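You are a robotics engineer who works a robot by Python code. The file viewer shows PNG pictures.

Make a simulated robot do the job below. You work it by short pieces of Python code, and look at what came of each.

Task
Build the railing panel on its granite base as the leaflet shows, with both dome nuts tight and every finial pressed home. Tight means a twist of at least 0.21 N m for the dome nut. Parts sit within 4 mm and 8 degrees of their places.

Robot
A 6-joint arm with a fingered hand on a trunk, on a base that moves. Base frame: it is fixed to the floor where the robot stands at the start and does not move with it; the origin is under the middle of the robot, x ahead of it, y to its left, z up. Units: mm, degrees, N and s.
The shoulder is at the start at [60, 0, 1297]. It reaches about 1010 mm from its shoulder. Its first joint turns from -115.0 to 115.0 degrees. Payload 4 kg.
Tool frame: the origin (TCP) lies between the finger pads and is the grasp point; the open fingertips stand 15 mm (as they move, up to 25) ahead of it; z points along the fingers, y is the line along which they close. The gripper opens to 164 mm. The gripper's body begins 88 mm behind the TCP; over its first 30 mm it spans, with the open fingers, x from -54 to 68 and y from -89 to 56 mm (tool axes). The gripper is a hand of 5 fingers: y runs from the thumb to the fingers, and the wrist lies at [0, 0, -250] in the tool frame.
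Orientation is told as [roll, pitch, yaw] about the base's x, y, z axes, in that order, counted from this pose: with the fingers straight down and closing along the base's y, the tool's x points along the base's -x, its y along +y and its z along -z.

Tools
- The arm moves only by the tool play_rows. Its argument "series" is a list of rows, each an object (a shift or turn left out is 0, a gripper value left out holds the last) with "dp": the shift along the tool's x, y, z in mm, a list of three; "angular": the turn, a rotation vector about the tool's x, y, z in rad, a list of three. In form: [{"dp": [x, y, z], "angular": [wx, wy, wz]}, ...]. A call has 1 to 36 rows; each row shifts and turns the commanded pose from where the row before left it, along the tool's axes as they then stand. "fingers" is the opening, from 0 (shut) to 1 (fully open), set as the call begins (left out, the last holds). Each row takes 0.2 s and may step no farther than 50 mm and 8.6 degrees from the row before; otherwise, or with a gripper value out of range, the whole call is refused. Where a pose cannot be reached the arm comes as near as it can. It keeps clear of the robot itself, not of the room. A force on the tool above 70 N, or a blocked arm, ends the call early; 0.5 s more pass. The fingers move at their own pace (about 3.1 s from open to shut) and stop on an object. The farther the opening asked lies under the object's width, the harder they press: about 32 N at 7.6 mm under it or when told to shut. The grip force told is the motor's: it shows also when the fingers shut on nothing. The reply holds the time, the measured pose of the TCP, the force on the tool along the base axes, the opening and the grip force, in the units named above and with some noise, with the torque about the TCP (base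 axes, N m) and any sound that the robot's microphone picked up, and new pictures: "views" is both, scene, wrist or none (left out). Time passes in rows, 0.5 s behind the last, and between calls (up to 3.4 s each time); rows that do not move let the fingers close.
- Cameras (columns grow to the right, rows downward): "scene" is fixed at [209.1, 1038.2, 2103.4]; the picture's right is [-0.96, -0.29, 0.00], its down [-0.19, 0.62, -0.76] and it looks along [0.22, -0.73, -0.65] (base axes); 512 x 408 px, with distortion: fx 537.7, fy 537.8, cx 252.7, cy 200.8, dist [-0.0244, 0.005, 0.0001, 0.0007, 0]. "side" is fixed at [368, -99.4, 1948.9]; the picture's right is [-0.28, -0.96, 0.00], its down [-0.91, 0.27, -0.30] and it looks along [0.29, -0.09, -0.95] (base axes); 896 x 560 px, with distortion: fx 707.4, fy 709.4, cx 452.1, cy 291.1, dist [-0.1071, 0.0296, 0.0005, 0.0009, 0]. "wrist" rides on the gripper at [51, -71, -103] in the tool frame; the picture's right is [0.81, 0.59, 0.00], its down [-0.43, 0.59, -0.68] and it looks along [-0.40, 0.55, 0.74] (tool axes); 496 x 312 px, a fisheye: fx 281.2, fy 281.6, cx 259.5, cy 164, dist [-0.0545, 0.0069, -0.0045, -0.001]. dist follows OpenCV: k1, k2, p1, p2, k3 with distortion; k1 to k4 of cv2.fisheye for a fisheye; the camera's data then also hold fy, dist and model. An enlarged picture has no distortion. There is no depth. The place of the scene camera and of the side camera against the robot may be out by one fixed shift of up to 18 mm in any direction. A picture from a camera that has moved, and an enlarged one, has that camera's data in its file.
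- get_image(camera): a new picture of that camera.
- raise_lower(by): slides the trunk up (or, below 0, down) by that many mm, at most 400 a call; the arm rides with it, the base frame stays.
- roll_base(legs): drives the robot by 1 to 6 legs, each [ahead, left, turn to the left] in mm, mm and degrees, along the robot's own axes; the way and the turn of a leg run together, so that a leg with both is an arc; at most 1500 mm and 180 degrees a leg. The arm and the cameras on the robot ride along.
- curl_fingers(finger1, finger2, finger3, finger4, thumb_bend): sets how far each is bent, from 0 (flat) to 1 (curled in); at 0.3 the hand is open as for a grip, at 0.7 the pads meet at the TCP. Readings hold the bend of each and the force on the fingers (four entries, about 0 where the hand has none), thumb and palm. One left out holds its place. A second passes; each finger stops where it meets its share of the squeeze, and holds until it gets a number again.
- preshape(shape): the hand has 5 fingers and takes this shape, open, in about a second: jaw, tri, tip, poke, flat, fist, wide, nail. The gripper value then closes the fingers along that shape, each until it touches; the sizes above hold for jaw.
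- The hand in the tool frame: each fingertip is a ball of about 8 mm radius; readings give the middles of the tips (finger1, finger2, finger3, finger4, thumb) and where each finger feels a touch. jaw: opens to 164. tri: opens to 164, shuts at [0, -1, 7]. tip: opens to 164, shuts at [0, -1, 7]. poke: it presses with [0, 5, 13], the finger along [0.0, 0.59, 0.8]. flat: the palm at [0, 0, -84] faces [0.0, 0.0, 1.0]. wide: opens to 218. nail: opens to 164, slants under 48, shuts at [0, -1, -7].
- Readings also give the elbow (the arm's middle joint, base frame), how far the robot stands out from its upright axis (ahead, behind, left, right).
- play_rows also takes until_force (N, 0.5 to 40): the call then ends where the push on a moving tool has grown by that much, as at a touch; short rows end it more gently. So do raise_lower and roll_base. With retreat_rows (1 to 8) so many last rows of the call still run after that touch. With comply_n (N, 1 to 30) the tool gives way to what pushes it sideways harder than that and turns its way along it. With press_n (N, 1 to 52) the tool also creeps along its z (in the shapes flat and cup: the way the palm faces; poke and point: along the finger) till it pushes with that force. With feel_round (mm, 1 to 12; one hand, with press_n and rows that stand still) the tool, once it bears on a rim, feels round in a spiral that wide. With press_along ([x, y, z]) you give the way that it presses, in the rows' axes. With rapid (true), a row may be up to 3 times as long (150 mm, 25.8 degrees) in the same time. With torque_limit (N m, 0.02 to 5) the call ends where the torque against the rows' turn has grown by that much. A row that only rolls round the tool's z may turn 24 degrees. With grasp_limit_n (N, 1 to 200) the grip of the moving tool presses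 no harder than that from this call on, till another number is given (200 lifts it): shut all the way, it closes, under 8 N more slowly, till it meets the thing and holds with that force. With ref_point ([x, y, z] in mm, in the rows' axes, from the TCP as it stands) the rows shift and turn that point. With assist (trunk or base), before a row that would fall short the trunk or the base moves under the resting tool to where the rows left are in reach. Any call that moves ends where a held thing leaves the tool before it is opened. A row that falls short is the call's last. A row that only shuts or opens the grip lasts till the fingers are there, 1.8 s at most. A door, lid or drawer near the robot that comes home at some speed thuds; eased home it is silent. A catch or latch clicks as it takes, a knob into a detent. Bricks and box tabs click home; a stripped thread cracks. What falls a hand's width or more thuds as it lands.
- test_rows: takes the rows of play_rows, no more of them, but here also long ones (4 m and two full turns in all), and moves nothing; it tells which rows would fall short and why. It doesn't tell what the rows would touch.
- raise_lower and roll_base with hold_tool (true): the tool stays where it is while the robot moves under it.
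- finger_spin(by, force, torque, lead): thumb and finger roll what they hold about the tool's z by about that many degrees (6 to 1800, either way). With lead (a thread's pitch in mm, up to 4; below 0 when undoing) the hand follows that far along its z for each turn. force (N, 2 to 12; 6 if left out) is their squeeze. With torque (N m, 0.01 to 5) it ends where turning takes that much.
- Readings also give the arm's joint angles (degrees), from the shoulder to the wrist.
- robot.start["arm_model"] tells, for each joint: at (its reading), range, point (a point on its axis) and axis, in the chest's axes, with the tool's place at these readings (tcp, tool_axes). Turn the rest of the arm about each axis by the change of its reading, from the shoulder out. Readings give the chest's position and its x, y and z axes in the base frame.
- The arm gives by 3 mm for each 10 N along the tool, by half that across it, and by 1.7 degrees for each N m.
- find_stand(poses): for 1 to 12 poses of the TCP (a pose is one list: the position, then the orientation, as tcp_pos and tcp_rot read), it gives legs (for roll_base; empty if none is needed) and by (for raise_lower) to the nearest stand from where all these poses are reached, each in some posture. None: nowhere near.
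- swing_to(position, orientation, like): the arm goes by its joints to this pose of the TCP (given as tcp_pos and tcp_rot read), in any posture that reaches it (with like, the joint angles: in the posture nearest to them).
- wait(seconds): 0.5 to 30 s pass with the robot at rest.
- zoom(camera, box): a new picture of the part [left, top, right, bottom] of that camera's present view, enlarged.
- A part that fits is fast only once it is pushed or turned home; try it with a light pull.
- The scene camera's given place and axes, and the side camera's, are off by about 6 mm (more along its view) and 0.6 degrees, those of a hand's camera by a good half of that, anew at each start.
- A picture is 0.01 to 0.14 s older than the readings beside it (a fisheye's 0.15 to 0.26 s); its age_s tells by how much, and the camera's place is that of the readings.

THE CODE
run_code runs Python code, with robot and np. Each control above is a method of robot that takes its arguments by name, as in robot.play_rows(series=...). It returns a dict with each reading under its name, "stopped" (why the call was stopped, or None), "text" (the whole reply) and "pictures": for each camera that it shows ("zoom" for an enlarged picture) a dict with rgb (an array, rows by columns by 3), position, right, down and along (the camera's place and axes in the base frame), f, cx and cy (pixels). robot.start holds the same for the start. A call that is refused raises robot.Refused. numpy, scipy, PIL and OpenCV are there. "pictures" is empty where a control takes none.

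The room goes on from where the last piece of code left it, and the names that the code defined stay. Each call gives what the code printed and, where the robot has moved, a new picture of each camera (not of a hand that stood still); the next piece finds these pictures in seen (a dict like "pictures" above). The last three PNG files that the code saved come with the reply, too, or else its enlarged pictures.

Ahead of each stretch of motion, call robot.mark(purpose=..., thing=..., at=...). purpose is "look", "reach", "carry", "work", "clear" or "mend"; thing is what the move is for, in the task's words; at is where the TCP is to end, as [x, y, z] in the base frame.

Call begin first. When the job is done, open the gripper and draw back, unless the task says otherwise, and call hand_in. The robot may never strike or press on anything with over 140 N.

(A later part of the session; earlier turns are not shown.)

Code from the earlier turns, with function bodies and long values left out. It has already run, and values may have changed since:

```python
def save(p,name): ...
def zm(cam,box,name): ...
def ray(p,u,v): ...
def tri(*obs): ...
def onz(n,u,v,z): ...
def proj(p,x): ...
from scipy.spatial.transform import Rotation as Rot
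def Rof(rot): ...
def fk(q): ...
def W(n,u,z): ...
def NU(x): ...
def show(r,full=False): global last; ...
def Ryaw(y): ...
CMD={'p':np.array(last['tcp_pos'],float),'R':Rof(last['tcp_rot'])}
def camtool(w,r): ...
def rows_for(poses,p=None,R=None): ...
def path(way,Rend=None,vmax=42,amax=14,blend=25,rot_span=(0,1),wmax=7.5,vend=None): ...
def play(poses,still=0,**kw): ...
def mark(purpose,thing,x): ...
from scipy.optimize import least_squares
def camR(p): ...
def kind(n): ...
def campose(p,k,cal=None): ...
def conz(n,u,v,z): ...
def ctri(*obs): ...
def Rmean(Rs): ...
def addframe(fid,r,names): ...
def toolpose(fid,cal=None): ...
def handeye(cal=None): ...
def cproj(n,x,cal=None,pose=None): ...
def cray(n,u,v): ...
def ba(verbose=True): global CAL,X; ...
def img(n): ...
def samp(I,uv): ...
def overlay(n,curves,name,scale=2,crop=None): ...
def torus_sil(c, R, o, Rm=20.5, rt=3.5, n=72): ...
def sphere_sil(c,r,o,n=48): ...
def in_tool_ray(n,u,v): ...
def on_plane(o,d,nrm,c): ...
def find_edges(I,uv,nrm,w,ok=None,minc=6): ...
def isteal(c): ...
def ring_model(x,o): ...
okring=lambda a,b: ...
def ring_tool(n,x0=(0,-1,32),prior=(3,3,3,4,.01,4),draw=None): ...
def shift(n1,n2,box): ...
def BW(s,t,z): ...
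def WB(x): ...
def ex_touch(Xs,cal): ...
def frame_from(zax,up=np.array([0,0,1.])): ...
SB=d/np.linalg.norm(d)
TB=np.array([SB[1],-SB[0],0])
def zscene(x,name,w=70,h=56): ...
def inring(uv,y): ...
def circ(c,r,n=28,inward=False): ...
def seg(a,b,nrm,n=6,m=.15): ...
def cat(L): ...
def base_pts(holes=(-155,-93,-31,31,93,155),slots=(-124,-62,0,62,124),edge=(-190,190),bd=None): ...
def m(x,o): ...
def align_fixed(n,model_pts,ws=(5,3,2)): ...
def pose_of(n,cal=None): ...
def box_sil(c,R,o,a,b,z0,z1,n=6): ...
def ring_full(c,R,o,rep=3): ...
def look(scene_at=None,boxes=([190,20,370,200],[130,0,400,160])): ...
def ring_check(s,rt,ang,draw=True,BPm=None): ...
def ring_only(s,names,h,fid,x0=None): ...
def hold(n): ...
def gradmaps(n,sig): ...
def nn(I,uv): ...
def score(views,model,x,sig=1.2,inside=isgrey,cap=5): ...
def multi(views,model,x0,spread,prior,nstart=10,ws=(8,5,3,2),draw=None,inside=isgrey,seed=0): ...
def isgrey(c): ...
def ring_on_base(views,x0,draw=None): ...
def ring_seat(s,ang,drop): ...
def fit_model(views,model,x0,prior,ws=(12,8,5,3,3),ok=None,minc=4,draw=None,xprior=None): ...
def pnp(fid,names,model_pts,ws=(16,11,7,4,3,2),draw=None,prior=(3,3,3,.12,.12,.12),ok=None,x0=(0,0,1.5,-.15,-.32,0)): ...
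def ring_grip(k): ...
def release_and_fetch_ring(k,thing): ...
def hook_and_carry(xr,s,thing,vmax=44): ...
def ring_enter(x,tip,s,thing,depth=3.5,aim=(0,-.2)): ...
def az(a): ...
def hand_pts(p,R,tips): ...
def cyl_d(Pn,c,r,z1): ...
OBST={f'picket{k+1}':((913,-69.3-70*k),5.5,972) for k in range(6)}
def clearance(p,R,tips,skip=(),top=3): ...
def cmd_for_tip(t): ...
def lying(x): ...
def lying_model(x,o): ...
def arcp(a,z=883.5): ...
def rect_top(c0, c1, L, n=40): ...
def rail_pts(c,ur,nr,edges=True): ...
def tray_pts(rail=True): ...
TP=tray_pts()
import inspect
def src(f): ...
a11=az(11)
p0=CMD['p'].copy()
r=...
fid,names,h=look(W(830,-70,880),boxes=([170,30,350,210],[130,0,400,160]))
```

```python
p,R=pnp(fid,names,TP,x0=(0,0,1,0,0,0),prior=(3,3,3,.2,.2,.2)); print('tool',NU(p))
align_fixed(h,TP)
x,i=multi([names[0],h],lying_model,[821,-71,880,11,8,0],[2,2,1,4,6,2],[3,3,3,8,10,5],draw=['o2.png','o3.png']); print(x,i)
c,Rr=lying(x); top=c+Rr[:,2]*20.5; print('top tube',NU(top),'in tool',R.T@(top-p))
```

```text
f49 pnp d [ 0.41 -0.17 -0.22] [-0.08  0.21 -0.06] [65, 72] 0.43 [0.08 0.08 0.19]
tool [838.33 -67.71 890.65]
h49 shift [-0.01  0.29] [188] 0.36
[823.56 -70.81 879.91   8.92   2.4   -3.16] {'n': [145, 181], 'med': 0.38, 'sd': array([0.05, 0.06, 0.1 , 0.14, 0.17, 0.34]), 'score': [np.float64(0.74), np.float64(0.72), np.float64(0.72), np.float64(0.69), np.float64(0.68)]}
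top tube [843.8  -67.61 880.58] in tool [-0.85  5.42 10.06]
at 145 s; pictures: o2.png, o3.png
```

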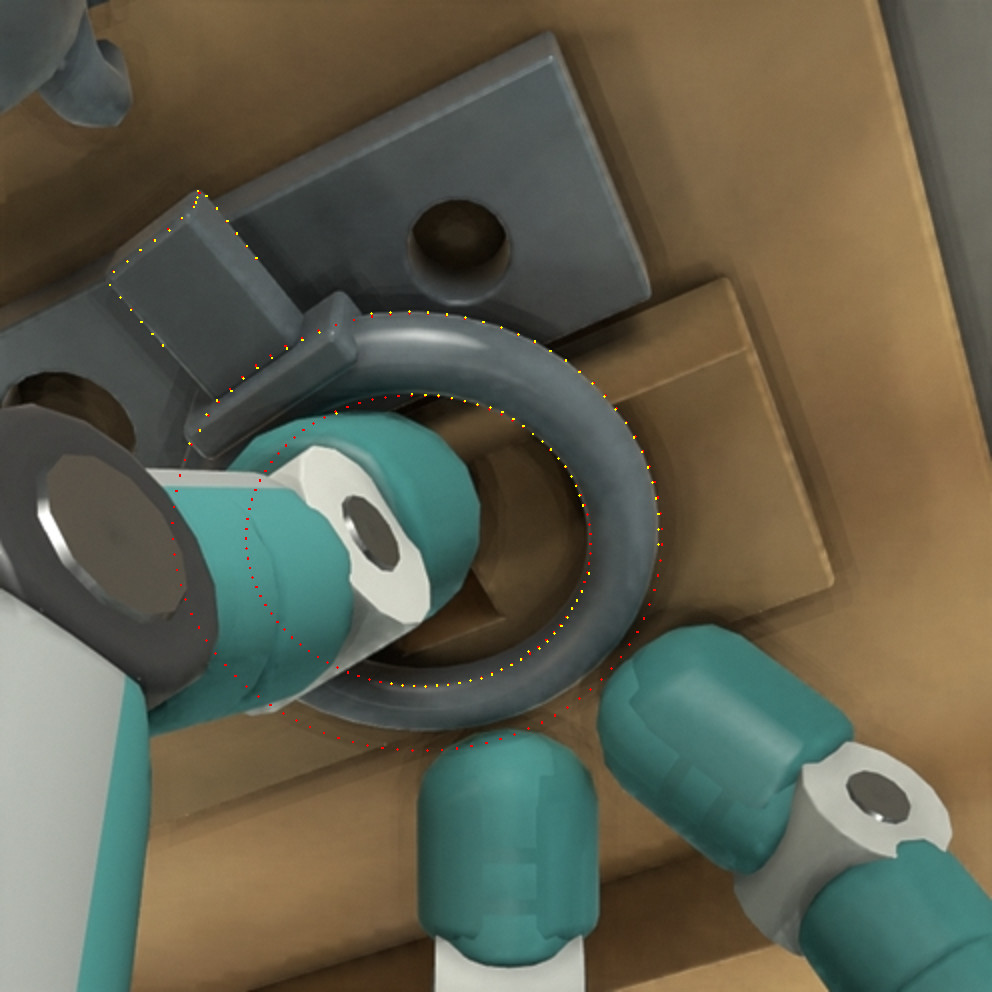

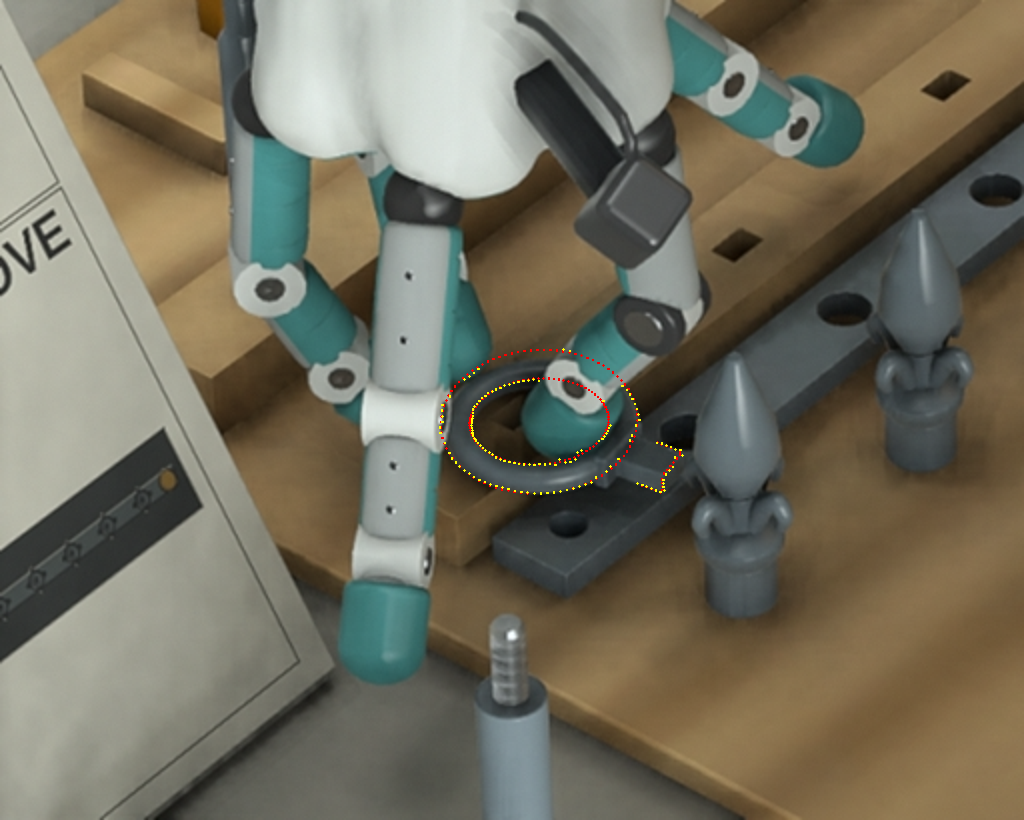

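```python
res=[]
for x0 in ([821,-71,880,11,14,0],[821,-71,879,11,0,0],[820,-70,879,9,5,0],[822,-71,879,9,-3,0],[819,-71,879,9,13,0]):
    x,i=multi([names[0],h],lying_model,x0,[1,1,.6,2,2,1],[3,3,3,8,10,5],nstart=5); print(x,i['n'],i['med'],i['score']); res.append((i['score'][0],x))
x=max(res,key=lambda t:t[0])[1]
x,i=fit_model([names[0],h],lying_model,x,[3,3,3,8,10,5],ws=(3,2),ok=lambda a,b:isgrey(a),draw=['o2.png','o3.png']); print(x,i)
c,Rr=lying(x); top=c+Rr[:,2]*20.5; print('top tube',NU(top),'in tool',R.T@(top-p))
```

```text
[823.33 -70.83 880.04   9.1    2.91  -2.71] [127, 188] 0.33 [np.float64(0.68), np.float64(0.62), np.float64(0.58), np.float64(0.55), np.float64(0.54)]
[823.44 -71.11 878.02  12.14   0.29   0.86] [129, 195] 0.47 [np.float64(0.66), np.float64(0.66), np.float64(0.58), np.float64(0.57), np.float64(0.55)]
[822.05 -70.71 878.44  15.31   4.38   1.69] [99, 194] 0.44 [np.float64(0.57), np.float64(0.56), np.float64(0.52), np.float64(0.44), np.float64(0.43)]
[823.34 -71.   878.39   8.72  -0.75  -0.  ] [159, 198] 0.34 [np.float64(0.77), np.float64(0.73), np.float64(0.72), np.float64(0.71), np.float64(0.66)]
[818.55 -72.22 877.37  14.57  15.61   1.36] [51, 102] 0.58 [np.float64(0.52), np.float64(0.51), np.float64(0.51), np.float64(0.51), np.float64(0.51)]
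[823.2  -70.99 878.49   8.83  -0.5    0.36] {'n': [158, 205], 'med': 0.29, 'sd': array([0.05, 0.04, 0.09, 0.11, 0.14, 0.22])}
top tube [843.46 -67.85 878.34] in tool [-1.    5.05 12.3 ]
at 145 s; pictures: o2.png, o3.png
```

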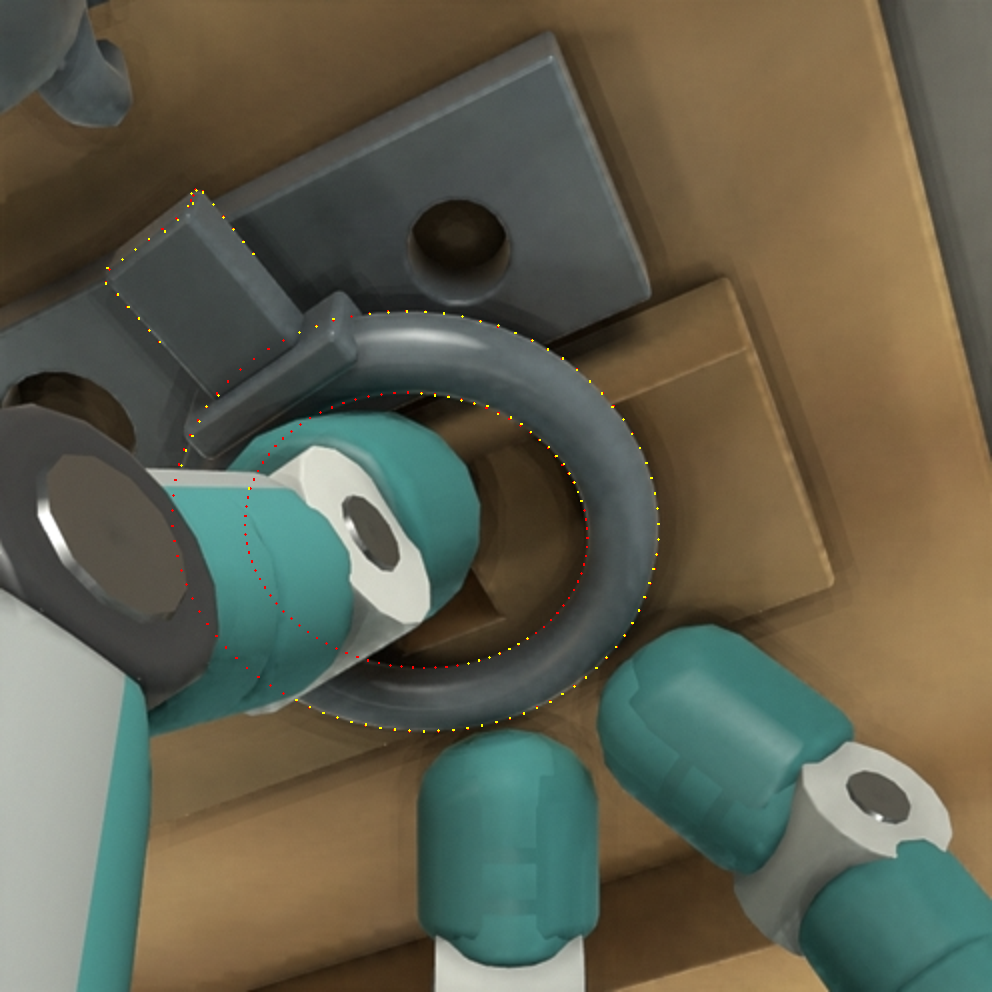

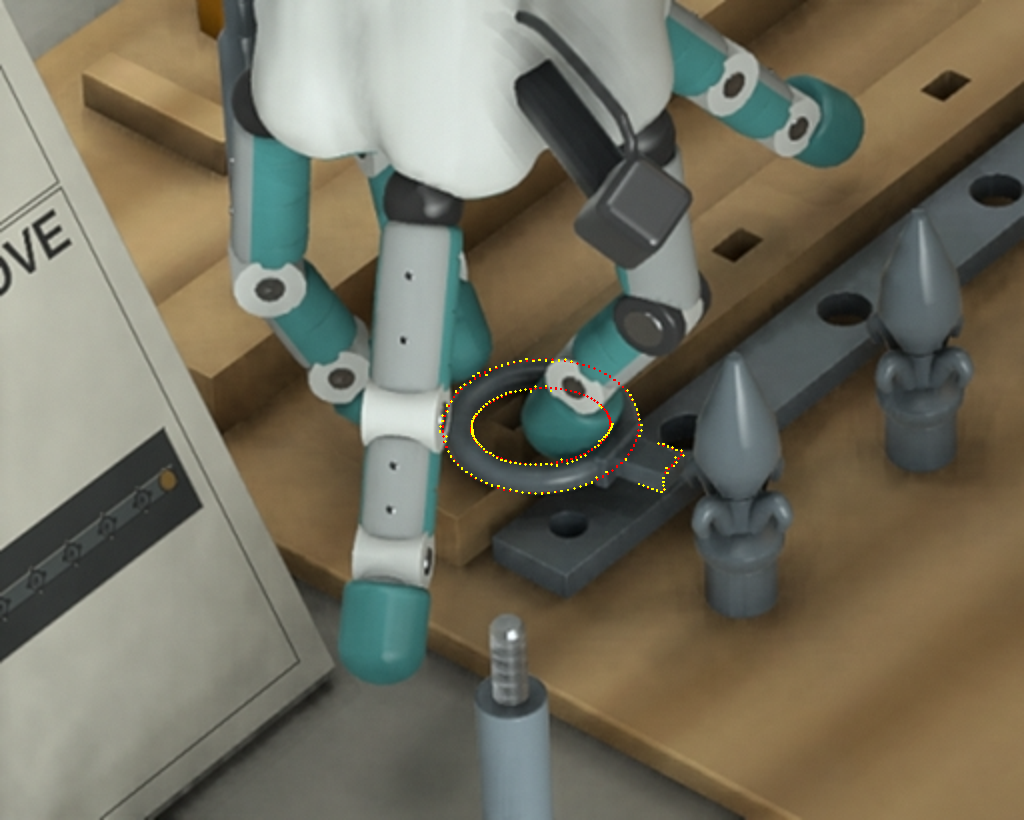

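```python
def P_(n,z,u0=-67.6,n0=840.8): return W(n,u0+(n-n0)*np.tan(np.radians(10)),z)
mark('mend','fallen ring',P_(842.3,892.8))
r=play([(P_(n,z),CMD['R']) for n,z in ((838.3,891.6),(836,891.6),(834.3,891.4),(833.3,891.4),(833.1,891.5),(834.5,892.4),(837.5,893),(840.5,893),(842.3,892.8))],still=1)
print(r['fingertips'])
fid,names,h=look(W(830,-70,880),boxes=([170,30,350,210],[130,0,400,160]))
p,R=pnp(fid,names,TP,x0=(0,0,1,0,0,0),prior=(3,3,3,.2,.2,.2)); print('tool',NU(p))
align_fixed(h,TP)
def fit_lying(starts):
    res=[]
    for x0 in starts:
        x,i=multi([names[0],h],lying_model,x0,[1,1,.6,2,2,1],[3,3,3,8,10,5],nstart=5); print(x,i['n'],i['med'],i['score'][:2]); res.append((i['score'][0],x))
    x=max(res,key=lambda t:t[0])[1]
    x,i=fit_model([names[0],h],lying_model,x,[3,3,3,8,10,5],ws=(3,2),ok=lambda a,b:isgrey(a),draw=['o2.png','o3.png']); print(x,i)
    c,Rr=lying(x); top=c+Rr[:,2]*20.5; print('top tube',NU(top),'in tool',R.T@(top-p)); return x,top
x,top=fit_lying(([820,-71.5,879.2,9,14,0],[821,-71.3,878.5,9,0,0],[818.5,-71.7,879,9,13,0]))
```

```text
t 147.2 stop None | nuz [840.08 -67.54 893.3 ] rot [0.2, -0.2, -99.9] F [ 0.07  0.67 -0.5 ] M [-0.01, 0.01, 0.04] w 19.9 grip 0.0 [0.1, 0.0, 0.0, 0.0, 0.0, 0.0]
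    ["joints allow a turn about the tool's z of: [170.0, -170.0]"]
    cmd [842.3  -67.34 892.8 ] meas-cmd [-2.22 -0.21  0.5 ]
[[104.6, -34.0, -3.5], [10.5, 13.7, 5.7], [-10.3, 13.6, 6.5], [-109.9, -35.9, -8.1], [-0.5, -16.6, 6.0]]
f50 pnp d [ 0.51 -1.37 -0.46] [-0.04  0.11 -0.06] [68, 83] 0.43 [0.08 0.08 0.17]
tool [840.59 -68.6  893.39]
h50 shift [-0.01  0.24] [183] 0.35
[819.08 -72.24 878.59   9.78  16.14   0.77] [135, 209] 0.21 [np.float64(1.3), np.float64(1.3)]
[819.08 -72.24 878.59   9.78  16.14   0.77] [135, 209] 0.21 [np.float64(1.3), np.float64(1.22)]
[819.08 -72.24 878.59   9.78  16.14   0.77] [135, 209] 0.21 [np.float64(1.3), np.float64(1.3)]
[819.08 -72.24 878.59   9.79  16.14   0.8 ] {'n': [136, 217], 'med': 0.21, 'sd': array([0.04, 0.04, 0.08, 0.14, 0.23, 0.31])}
top tube [838.48 -68.8  884.25] in tool [ 0.24 -2.13  9.13]
at 147 s; pictures: scene, wrist, side, h50.png, o2.png, o3.png
```

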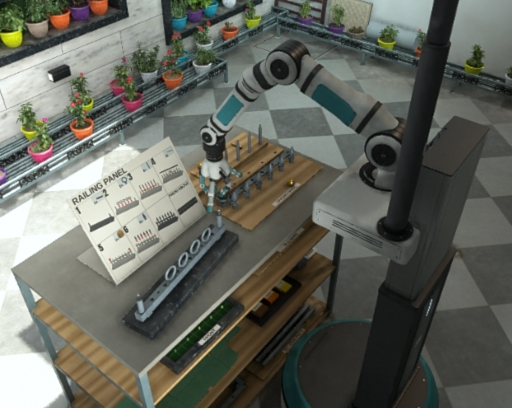

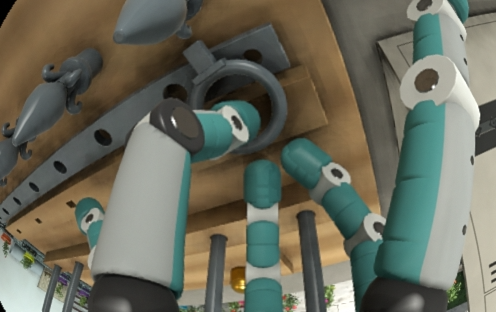

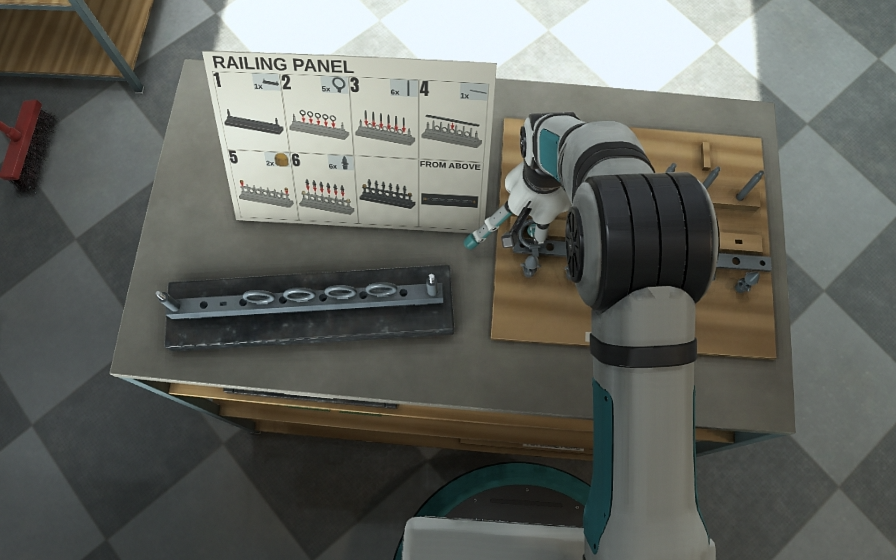

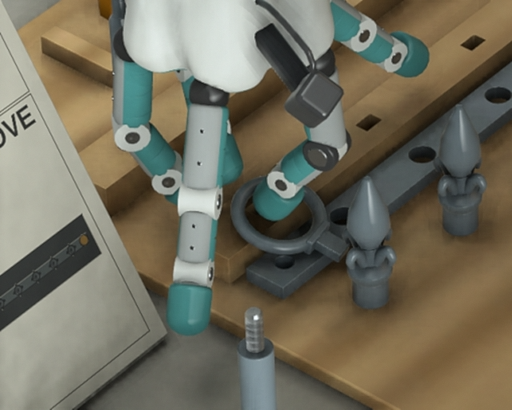

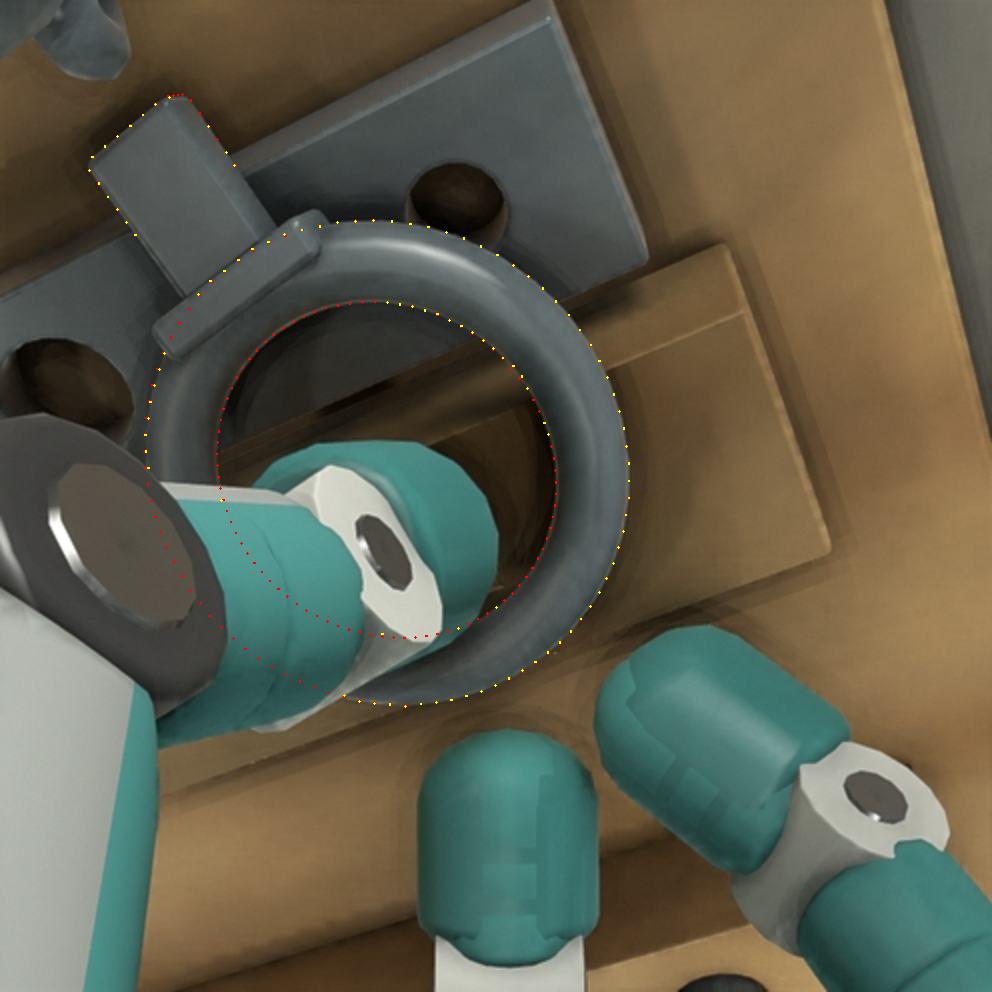

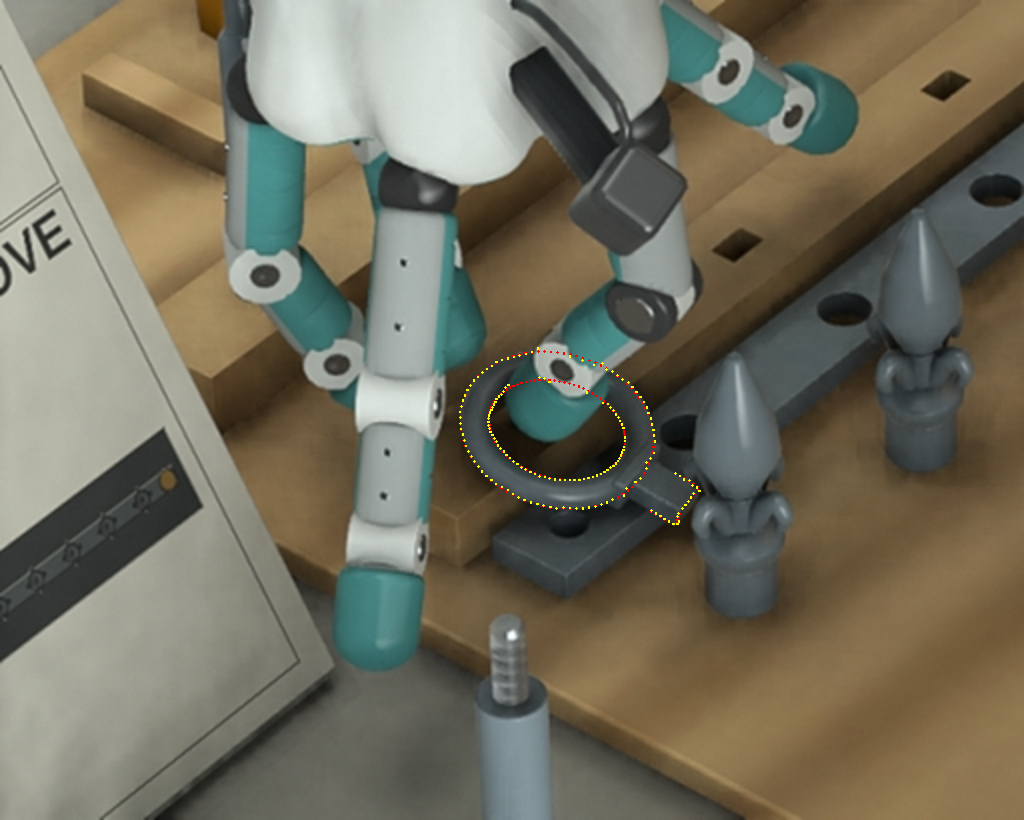

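```python
p0=CMD['p'].copy(); g=p0+[0,0,-4.2]
mark('mend','fallen ring',g)
r=play([(p0+[0,0,-2.4],CMD['R']),(g,CMD['R'])],still=1); print(r['fingertips'])
r=play(hold(4),fingers=0.0,grasp_limit_n=7); print(r['fingertips'],r['touch'])
fid,names,h=look(W(830,-70,880),boxes=([170,30,350,210],[130,0,400,160]))
p,R=pnp(fid,names,TP,x0=(0,0,1,0,0,0),prior=(3,3,3,.2,.2,.2)); print('tool',NU(p))
align_fixed(h,TP)
x,top=fit_lying(([821,-72,879.2,10,16,0],[821,-72,880.5,10,24,0],[823,-71.5,878.5,10,0,0]))
```

```text
t 147.9 stop None | nuz [839.27 -68.81 891.6 ] rot [0.2, -0.2, -99.9] F [-0.32 -0.87  3.4 ] M [-0.01, 0.07, -0.02] w 19.9 grip 0.0 [0.0, 0.1, 0.0, 0.1, 3.1, 0.0]
    ['touch: [-, -, -, -, [1.0, -17.7, 14.4]]', "joints allow a turn about the tool's z of: [170.0, -170.0]"]
    cmd [842.3  -67.34 888.6 ] meas-cmd [-3.03 -1.47  3.  ]
[[104.6, -34.0, -3.5], [10.5, 13.7, 5.7], [-10.3, 13.6, 6.5], [-109.9, -35.9, -8.1], [-0.5, -16.6, 6.0]]
t 149.4 stop None | nuz [839.81 -68.82 891.1 ] rot [0.2, -0.2, -99.9] F [ 0.8  -0.98  2.5 ] M [-0.01, 0.0, 0.01] w 8.7 grip 7.0 [0.1, 0.0, 6.2, 0.0, 6.6, 0.1]
    ['mean force: [-0.97, 0.08, 3.42]', 'touch: [-, -, [-3.5, 5.0, 8.1], -, [-0.3, -5.2, 9.6]]', "joints allow a turn about the tool's z of: [170.0, -170.0]"]
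    cmd [842.3  -67.34 888.6 ] meas-cmd [-2.49 -1.48  2.5 ]
[[103.5, -33.8, -3.1], [7.4, 10.5, 4.7], [-5.9, 8.8, 7.2], [-99.0, -31.4, 0.5], [-0.3, -9.2, 6.2]] [None, None, [-3.5, 5.0, 8.1], None, [-0.3, -5.2, 9.6]]
f51 pnp d [ 1.31  0.11 -1.52] [ 0.01 -0.02 -0.  ] [75, 96] 0.51 [0.07 0.07 0.18]
tool [841.33 -68.14 889.42]
h51 shift [0.03 0.3 ] [187] 0.35
[823.37 -71.17 879.21   9.93  10.15   0.12] [151, 204] 0.33 [np.float64(1.33), np.float64(1.33)]
[823.37 -71.17 879.21   9.93  10.15   0.12] [151, 204] 0.33 [np.float64(1.33), np.float64(1.33)]
[823.37 -71.17 879.21   9.93  10.15   0.12] [151, 204] 0.33 [np.float64(1.33), np.float64(1.33)]
[823.37 -71.17 879.22   9.93  10.18   0.1 ] {'n': [151, 209], 'med': 0.33, 'sd': array([0.04, 0.04, 0.09, 0.13, 0.24, 0.32])}
top tube [843.24 -67.64 882.79] in tool [0.16 1.94 6.63]
at 149 s; pictures: scene, wrist, side, h51.png, o2.png, o3.png
```

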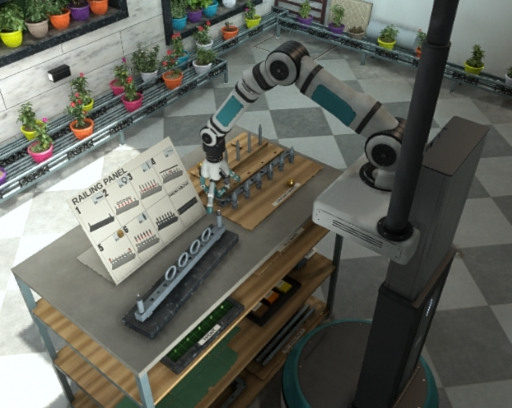

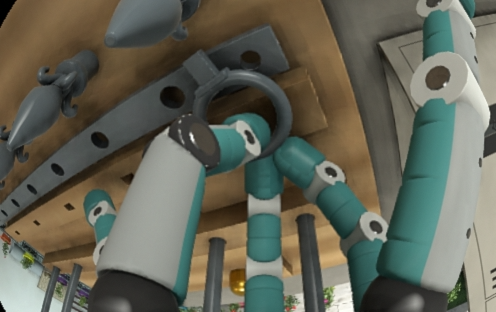

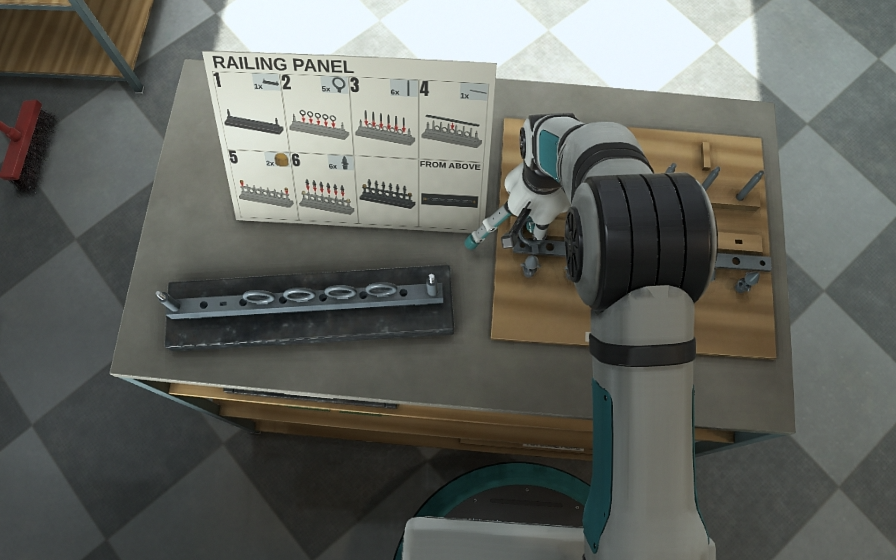

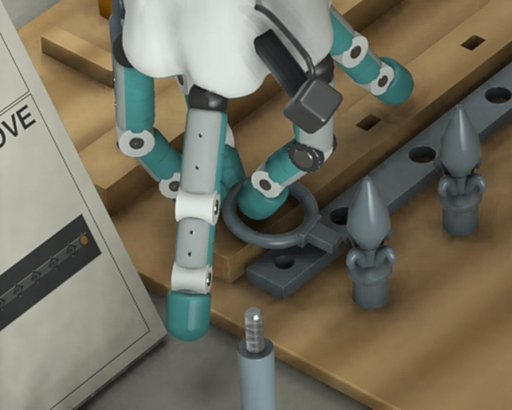

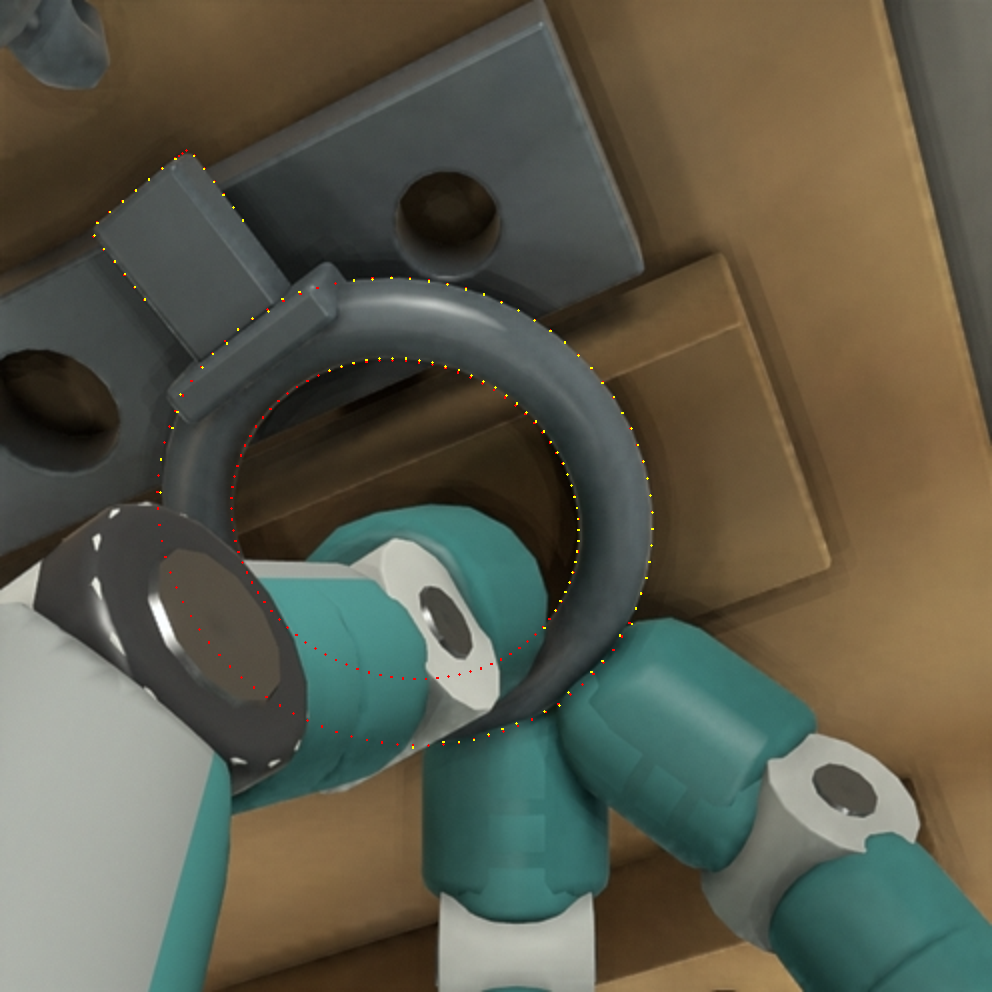

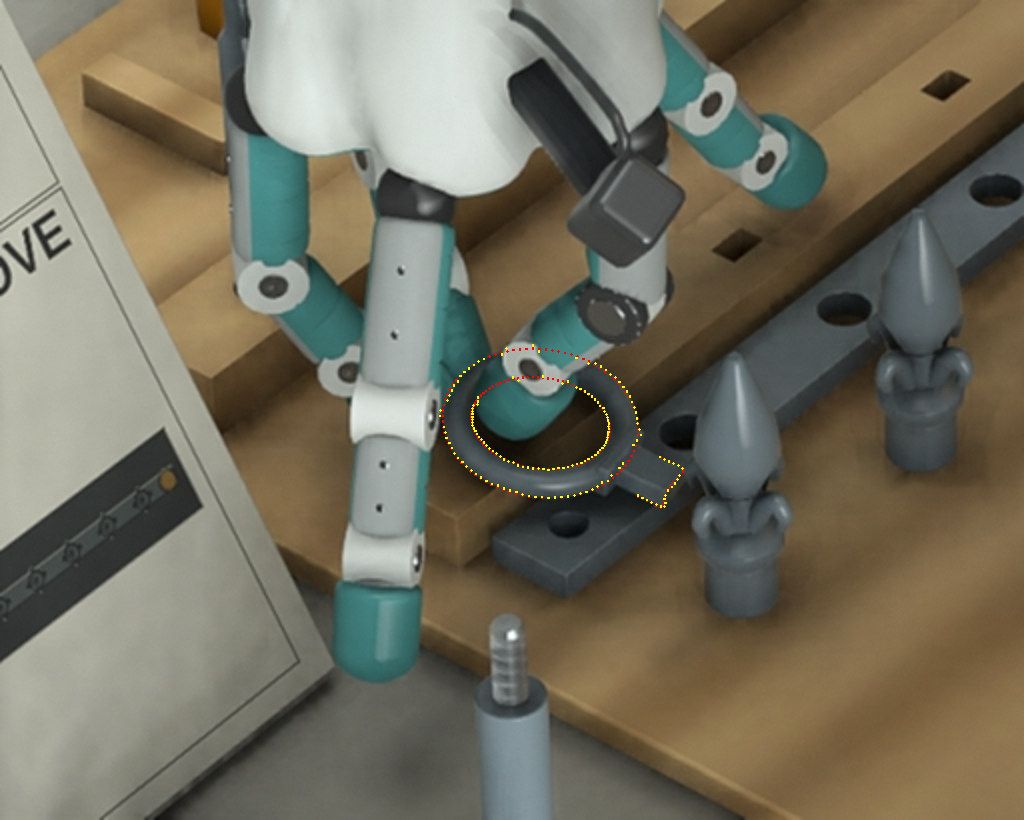

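```python
c,Rr=lying(x); Rrt=R.T@Rr; crt=R.T@(c-p); print(Rrt,crt)
Rtarget=np.array([SB,-TB,[0,0,1.]]).T
RH=Rtarget@Rrt.T
print('tool z',NU(RH[:,2]),'tool y',NU(RH[:,1]))
def tcp_for_ring(center,Rt=None,crt_=None): return center-(RH if Rt is None else Rt)@(crt if crt_ is None else crt_)
pH=tcp_for_ring(BW(124,0,24+14+14)); print(WB(pH),NU(pH))
p0=CMD['p'].copy(); R_=CMD['R'].copy()
lift=[(p0+[0,0,z],R_) for z in (3,7,13,21)]
CMD['p']=p0+[0,0,21]; ps=path([p0+[0,0,105],W(775,40,1050),pH+[0,0,70],pH],RH,vmax=36,amax=8,vend=5,blend=[45,60,35],rot_span=(.1,.8),wmax=6.5); CMD['p']=p0
print(len(lift+ps))
t=robot.test_rows(series=rows_for(lift+ps)); print(t['text'])
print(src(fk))
print(robot.start['arm_model'])
```

```text
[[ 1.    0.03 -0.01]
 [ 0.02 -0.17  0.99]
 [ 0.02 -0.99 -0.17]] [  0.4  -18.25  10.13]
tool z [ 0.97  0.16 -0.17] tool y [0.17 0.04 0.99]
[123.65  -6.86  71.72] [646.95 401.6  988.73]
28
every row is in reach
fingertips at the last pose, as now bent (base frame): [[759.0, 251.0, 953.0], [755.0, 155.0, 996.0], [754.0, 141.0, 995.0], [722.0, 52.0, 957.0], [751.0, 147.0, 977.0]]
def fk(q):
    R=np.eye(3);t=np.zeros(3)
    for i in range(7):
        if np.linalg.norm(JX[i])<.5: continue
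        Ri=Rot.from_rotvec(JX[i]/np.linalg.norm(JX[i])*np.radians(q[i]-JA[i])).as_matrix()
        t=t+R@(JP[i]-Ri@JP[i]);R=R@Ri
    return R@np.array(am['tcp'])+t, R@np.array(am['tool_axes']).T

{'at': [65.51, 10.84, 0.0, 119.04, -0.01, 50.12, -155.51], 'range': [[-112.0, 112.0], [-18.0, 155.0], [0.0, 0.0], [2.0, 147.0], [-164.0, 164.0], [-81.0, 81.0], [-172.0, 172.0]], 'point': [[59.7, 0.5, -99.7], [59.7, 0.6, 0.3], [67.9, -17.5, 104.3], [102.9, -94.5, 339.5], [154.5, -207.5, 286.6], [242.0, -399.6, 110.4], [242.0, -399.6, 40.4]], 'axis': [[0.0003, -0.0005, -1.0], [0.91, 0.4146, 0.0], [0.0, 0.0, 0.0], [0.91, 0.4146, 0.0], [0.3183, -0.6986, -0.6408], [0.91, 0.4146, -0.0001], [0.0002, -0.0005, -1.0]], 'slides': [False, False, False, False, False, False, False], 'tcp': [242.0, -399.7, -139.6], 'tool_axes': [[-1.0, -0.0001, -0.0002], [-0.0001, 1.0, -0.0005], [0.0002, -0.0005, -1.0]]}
at 149 s; pictures: scene, wrist, side
```

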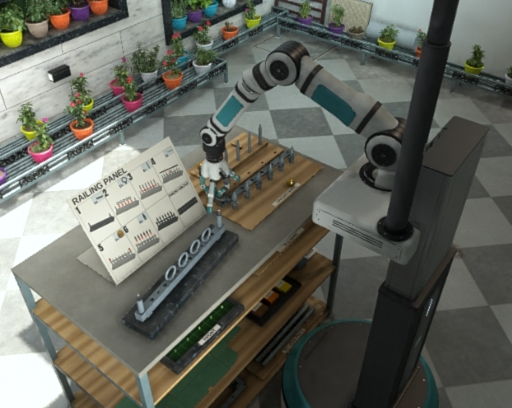

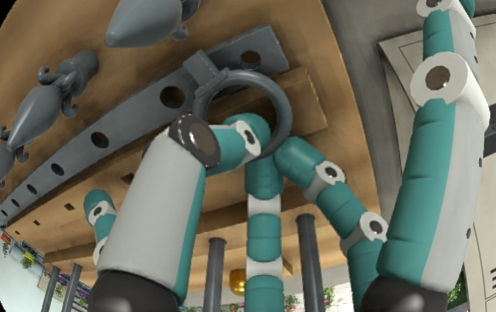

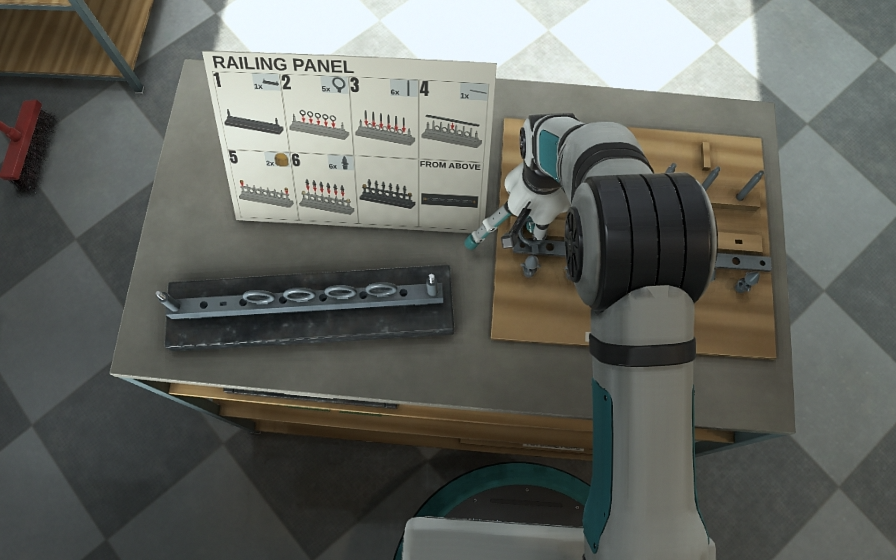

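```python
def chest():
    return np.array(last['chest position']),np.array(last['chest axes']).T
def ik(p,R,q0):
    cp,cR=chest(); pl=cR.T@(p-cp); Rl=cR.T@R; idx=[0,1,3,4,5,6]
    def f(v):
        q=np.array(q0,float); q[idx]=v; a,B=fk(q); return np.r_[a-pl,200*Rot.from_matrix(Rl.T@B).as_rotvec(),1e-3*(v-np.array(q0)[idx])]
    s=least_squares(f,np.array(q0,float)[idx]); q=np.array(q0,float); q[idx]=s.x; return q,np.linalg.norm(s.fun[:6])
def jpath(poses,q=None,verbose=True,tips=None):
    q=np.array(last['joint angles']) if q is None else q; out=[]
    for p_,R_ in poses:
        q,e=ik(p_,R_,q); out.append(q)
        if verbose: print(NU(p_).round(0),q.round(0),round(e,1),clearance(p_,R_,last['fingertips'] if tips is None else tips,top=2))
    return out
print(OBST.keys())
Q=jpath(lift+ps+[(pH-[0,0,28],RH)])
```

```text
dict_keys(['picket1', 'picket2', 'picket3', 'picket4', 'picket5', 'picket6', 'finial1', 'finial2', 'finial3', 'finial4', 'finial5', 'finial6', 'postR', 'postL'])
[842. -67. 892.] [-7. 58.  0. 87.  0. 35. -4.] 0.0 [('finial1', 10.7), ('picket1', 15.1)]
[842. -67. 896.] [-7. 57.  0. 87.  0. 35. -4.] 0.0 [('finial1', 10.9), ('picket1', 15.1)]
[842. -67. 902.] [-7. 57.  0. 88.  0. 36. -4.] 0.0 [('finial1', 12.4), ('picket1', 15.1)]
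[842. -67. 910.] [-7. 56.  0. 88.  0. 36. -4.] 0.0 [('picket1', 15.1), ('finial1', 16.3)]
[842. -67. 915.] [-7. 55.  0. 88.  0. 37. -4.] 0.0 [('picket1', 15.1), ('finial1', 19.3)]
[842. -67. 928.] [-7. 53.  0. 89.  0. 37. -4.] 0.0 [('picket1', 15.1), ('leaflet', 24.5)]
[842. -67. 949.] [-7. 51.  0. 90.  0. 39. -4.] 0.0 [('picket1', 19.1), ('leaflet', 29.3)]
[839. -63. 978.] [-7. 47.  0. 92.  0. 40. -3.] 0.0 [('picket1', 31.8), ('leaflet', 38.0)]
[ 828.  -44. 1004.] [ -9.  40.   0. 101.   0.  32.  -1.] 0.0 [('leaflet', 54.4), ('picket1', 57.7)]
[ 811.  -18. 1020.] [-13.  35.   0. 109.  -2.  24.   4.] 0.0 [('postR', 49.6), ('leaflet', 72.5)]
[ 794.   10. 1033.] [-17.  30.   0. 116.  -9.  15.  14.] 0.0 [('postR', 47.0), ('finial1', 81.6)]
[ 779.   40. 1044.] [-21.  27.   0. 121. -37.   9.  46.] 0.0 [('postR', 59.5), ('finial1', 86.4)]
[ 765.   71. 1050.] [-27.  26.   0. 125. -98.   9. 113.] 0.0 [('postR', 54.1), ('finial1', 92.5)]
[ 752.  104. 1052.] [ -33.   26.    0.  128. -123.   17.  142.] 0.0 [('postR', 48.7), ('finial1', 104.8)]
[ 741.  137. 1052.] [ -39.   28.    0.  129. -128.   26.  153.] 0.0 [('postR', 57.6), ('finial1', 124.5)]
[ 729.  170. 1053.] [ -45.   31.    0.  129. -129.   35.  158.] 0.0 [('postR', 38.9), ('finial1', 149.5)]
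[ 717.  203. 1054.] [ -51.   35.    0.  127. -127.   44.  161.] 0.0 [('postR', 36.6), ('postL', 165.6)]
[ 705.  237. 1055.] [ -57.   39.    0.  124. -124.   52.  163.] 0.0 [('postR', 52.4), ('postL', 131.7)]
[ 694.  270. 1056.] [ -61.   44.    0.  120. -121.   59.  164.] 0.0 [('postR', 79.2), ('postL', 98.5)]
[ 682.  303. 1056.] [ -66.   49.    0.  115. -118.   66.  164.] 0.0 [('postL', 66.7), ('postR', 110.1)]
[ 670.  336. 1057.] [ -69.   54.    0.  109. -116.   72.  163.] 0.0 [('postL', 39.3), ('postR', 142.7)]
[ 659.  367. 1058.] [ -72.   55.    0.  104. -113.   71.  160.] 0.0 [('postL', 27.5), ('postR', 173.8)]
[ 651.  391. 1051.] [ -74.   58.    0.   99. -110.   71.  158.] 0.0 [('postL', 23.9), ('postR', 198.0)]
[ 647.  401. 1032.] [ -74.   61.    0.   96. -109.   72.  158.] 0.0 [('postL', 15.6), ('postR', 205.6)]
[ 647.  402. 1014.] [ -74.   64.    0.   94. -110.   72.  158.] 0.0 [('postL', 13.5), ('leaflet', 196.9)]
[ 647.  402. 1000.] [ -74.   66.    0.   93. -110.   72.  159.] 0.0 [('postL', 13.5), ('leaflet', 190.3)]
[647. 402. 992.] [ -74.   67.    0.   92. -110.   72.  159.] 0.0 [('postL', 13.5), ('leaflet', 186.2)]
[647. 402. 989.] [ -74.   67.    0.   92. -110.   72.  159.] 0.0 [('postL', 13.5), ('leaflet', 184.5)]
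[647. 402. 961.] [ -74.   72.    0.   88. -110.   73.  160.] 0.0 [('postL', 13.5), ('leaflet', 171.0)]
at 149 s; pictures: none, as the robot has not moved
```

```python
mark('mend','fallen ring',CMD['p']+[0,0,16])
r=show(robot.curl_fingers(finger1=0.0,finger4=0.0)); print(r['fingertips'],r['bend'])
if r['finger forces'][4]>3:
    p0=CMD['p'].copy()
    r=play([(p0+[0,0,z],CMD['R']) for z in (2.5,6,11,16)]); print(r['fingertips'],r['bend'])
fid,names,h=look(W(830,-70,890),boxes=([170,30,350,210],[130,0,400,160]))
p,R=pnp(fid,names,TP,x0=(0,0,1,0,0,0),prior=(3,3,3,.2,.2,.2)); print('tool',NU(p))
align_fixed(h,TP)
c_=NU(p+R@crt)
x,top=fit_lying((np.r_[c_,10,10,0],np.r_[c_+[0,0,-3],10,20,0]))
```

```text
t 150.4 stop None | nuz [839.72 -68.85 891.1 ] rot [0.2, -0.2, -99.9] F [1.06 0.29 2.2 ] M [-0.01, -0.01, 0.02] w 91.7 grip 6.2 [0.1, 0.0, 6.4, 0.1, 6.5, 0.1]
    ['mean force: [0.68, -0.72, 2.14]', 'touch: [-, -, [-4.8, 4.7, 8.9], -, [0.1, -5.7, 8.5]]']
[[103.5, -33.8, -3.1], [7.4, 10.5, 4.7], [-5.9, 8.8, 7.2], [-99.4, -32.3, -0.8], [-0.3, -9.2, 6.2]] [0.14, 0.69, 0.68, 0.16, 0.69]
t 151.6 stop None | nuz [841.38 -67.59 904.  ] rot [0.3, -0.2, -99.9] F [ 0.7  -0.16 -0.2 ] M [-0.03, -0.03, -0.01] w 92.9 grip 5.2 [0.0, 0.0, 5.1, 0.0, 4.5, 0.0]
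    ['touch: [-, -, [-3.0, 3.5, 7.5], -, [-1.0, -2.5, 6.6]]', "joints allow a turn about the tool's z of: [170.0, -170.0]"]
    cmd [842.3  -67.34 904.6 ] meas-cmd [-0.92 -0.25 -0.6 ]
[[104.0, -33.6, -3.7], [7.7, 9.9, 3.6], [-5.9, 8.8, 7.2], [-98.6, -31.9, 0.3], [-0.3, -9.2, 6.2]] [0.13, 0.69, 0.69, 0.17, 0.69]
f52 pnp d [ 1.02 -0.56 -2.09] [ 0.01 -0.09  0.02] [88, 114] 0.49 [0.09 0.08 0.18]
tool [841.48 -68.   902.57]
h52 shift [-0.03  0.3 ] [194] 0.36
[823.35 -70.73 891.04  13.19  23.49   1.31] [133, 205] 0.44 [np.float64(1.22), np.float64(1.21)]
[823.35 -70.73 891.03  13.18  23.41   1.27] [127, 203] 0.44 [np.float64(1.23), np.float64(1.22)]
[823.35 -70.74 891.03  13.16  23.44   1.21] {'n': [127, 205], 'med': 0.44, 'sd': array([0.06, 0.05, 0.13, 0.17, 0.33, 0.34])}
top tube [841.64 -66.16 899.06] in tool [1.8  0.49 3.5 ]
at 152 s; pictures: scene, wrist, side, h52.png, o2.png, o3.png
```

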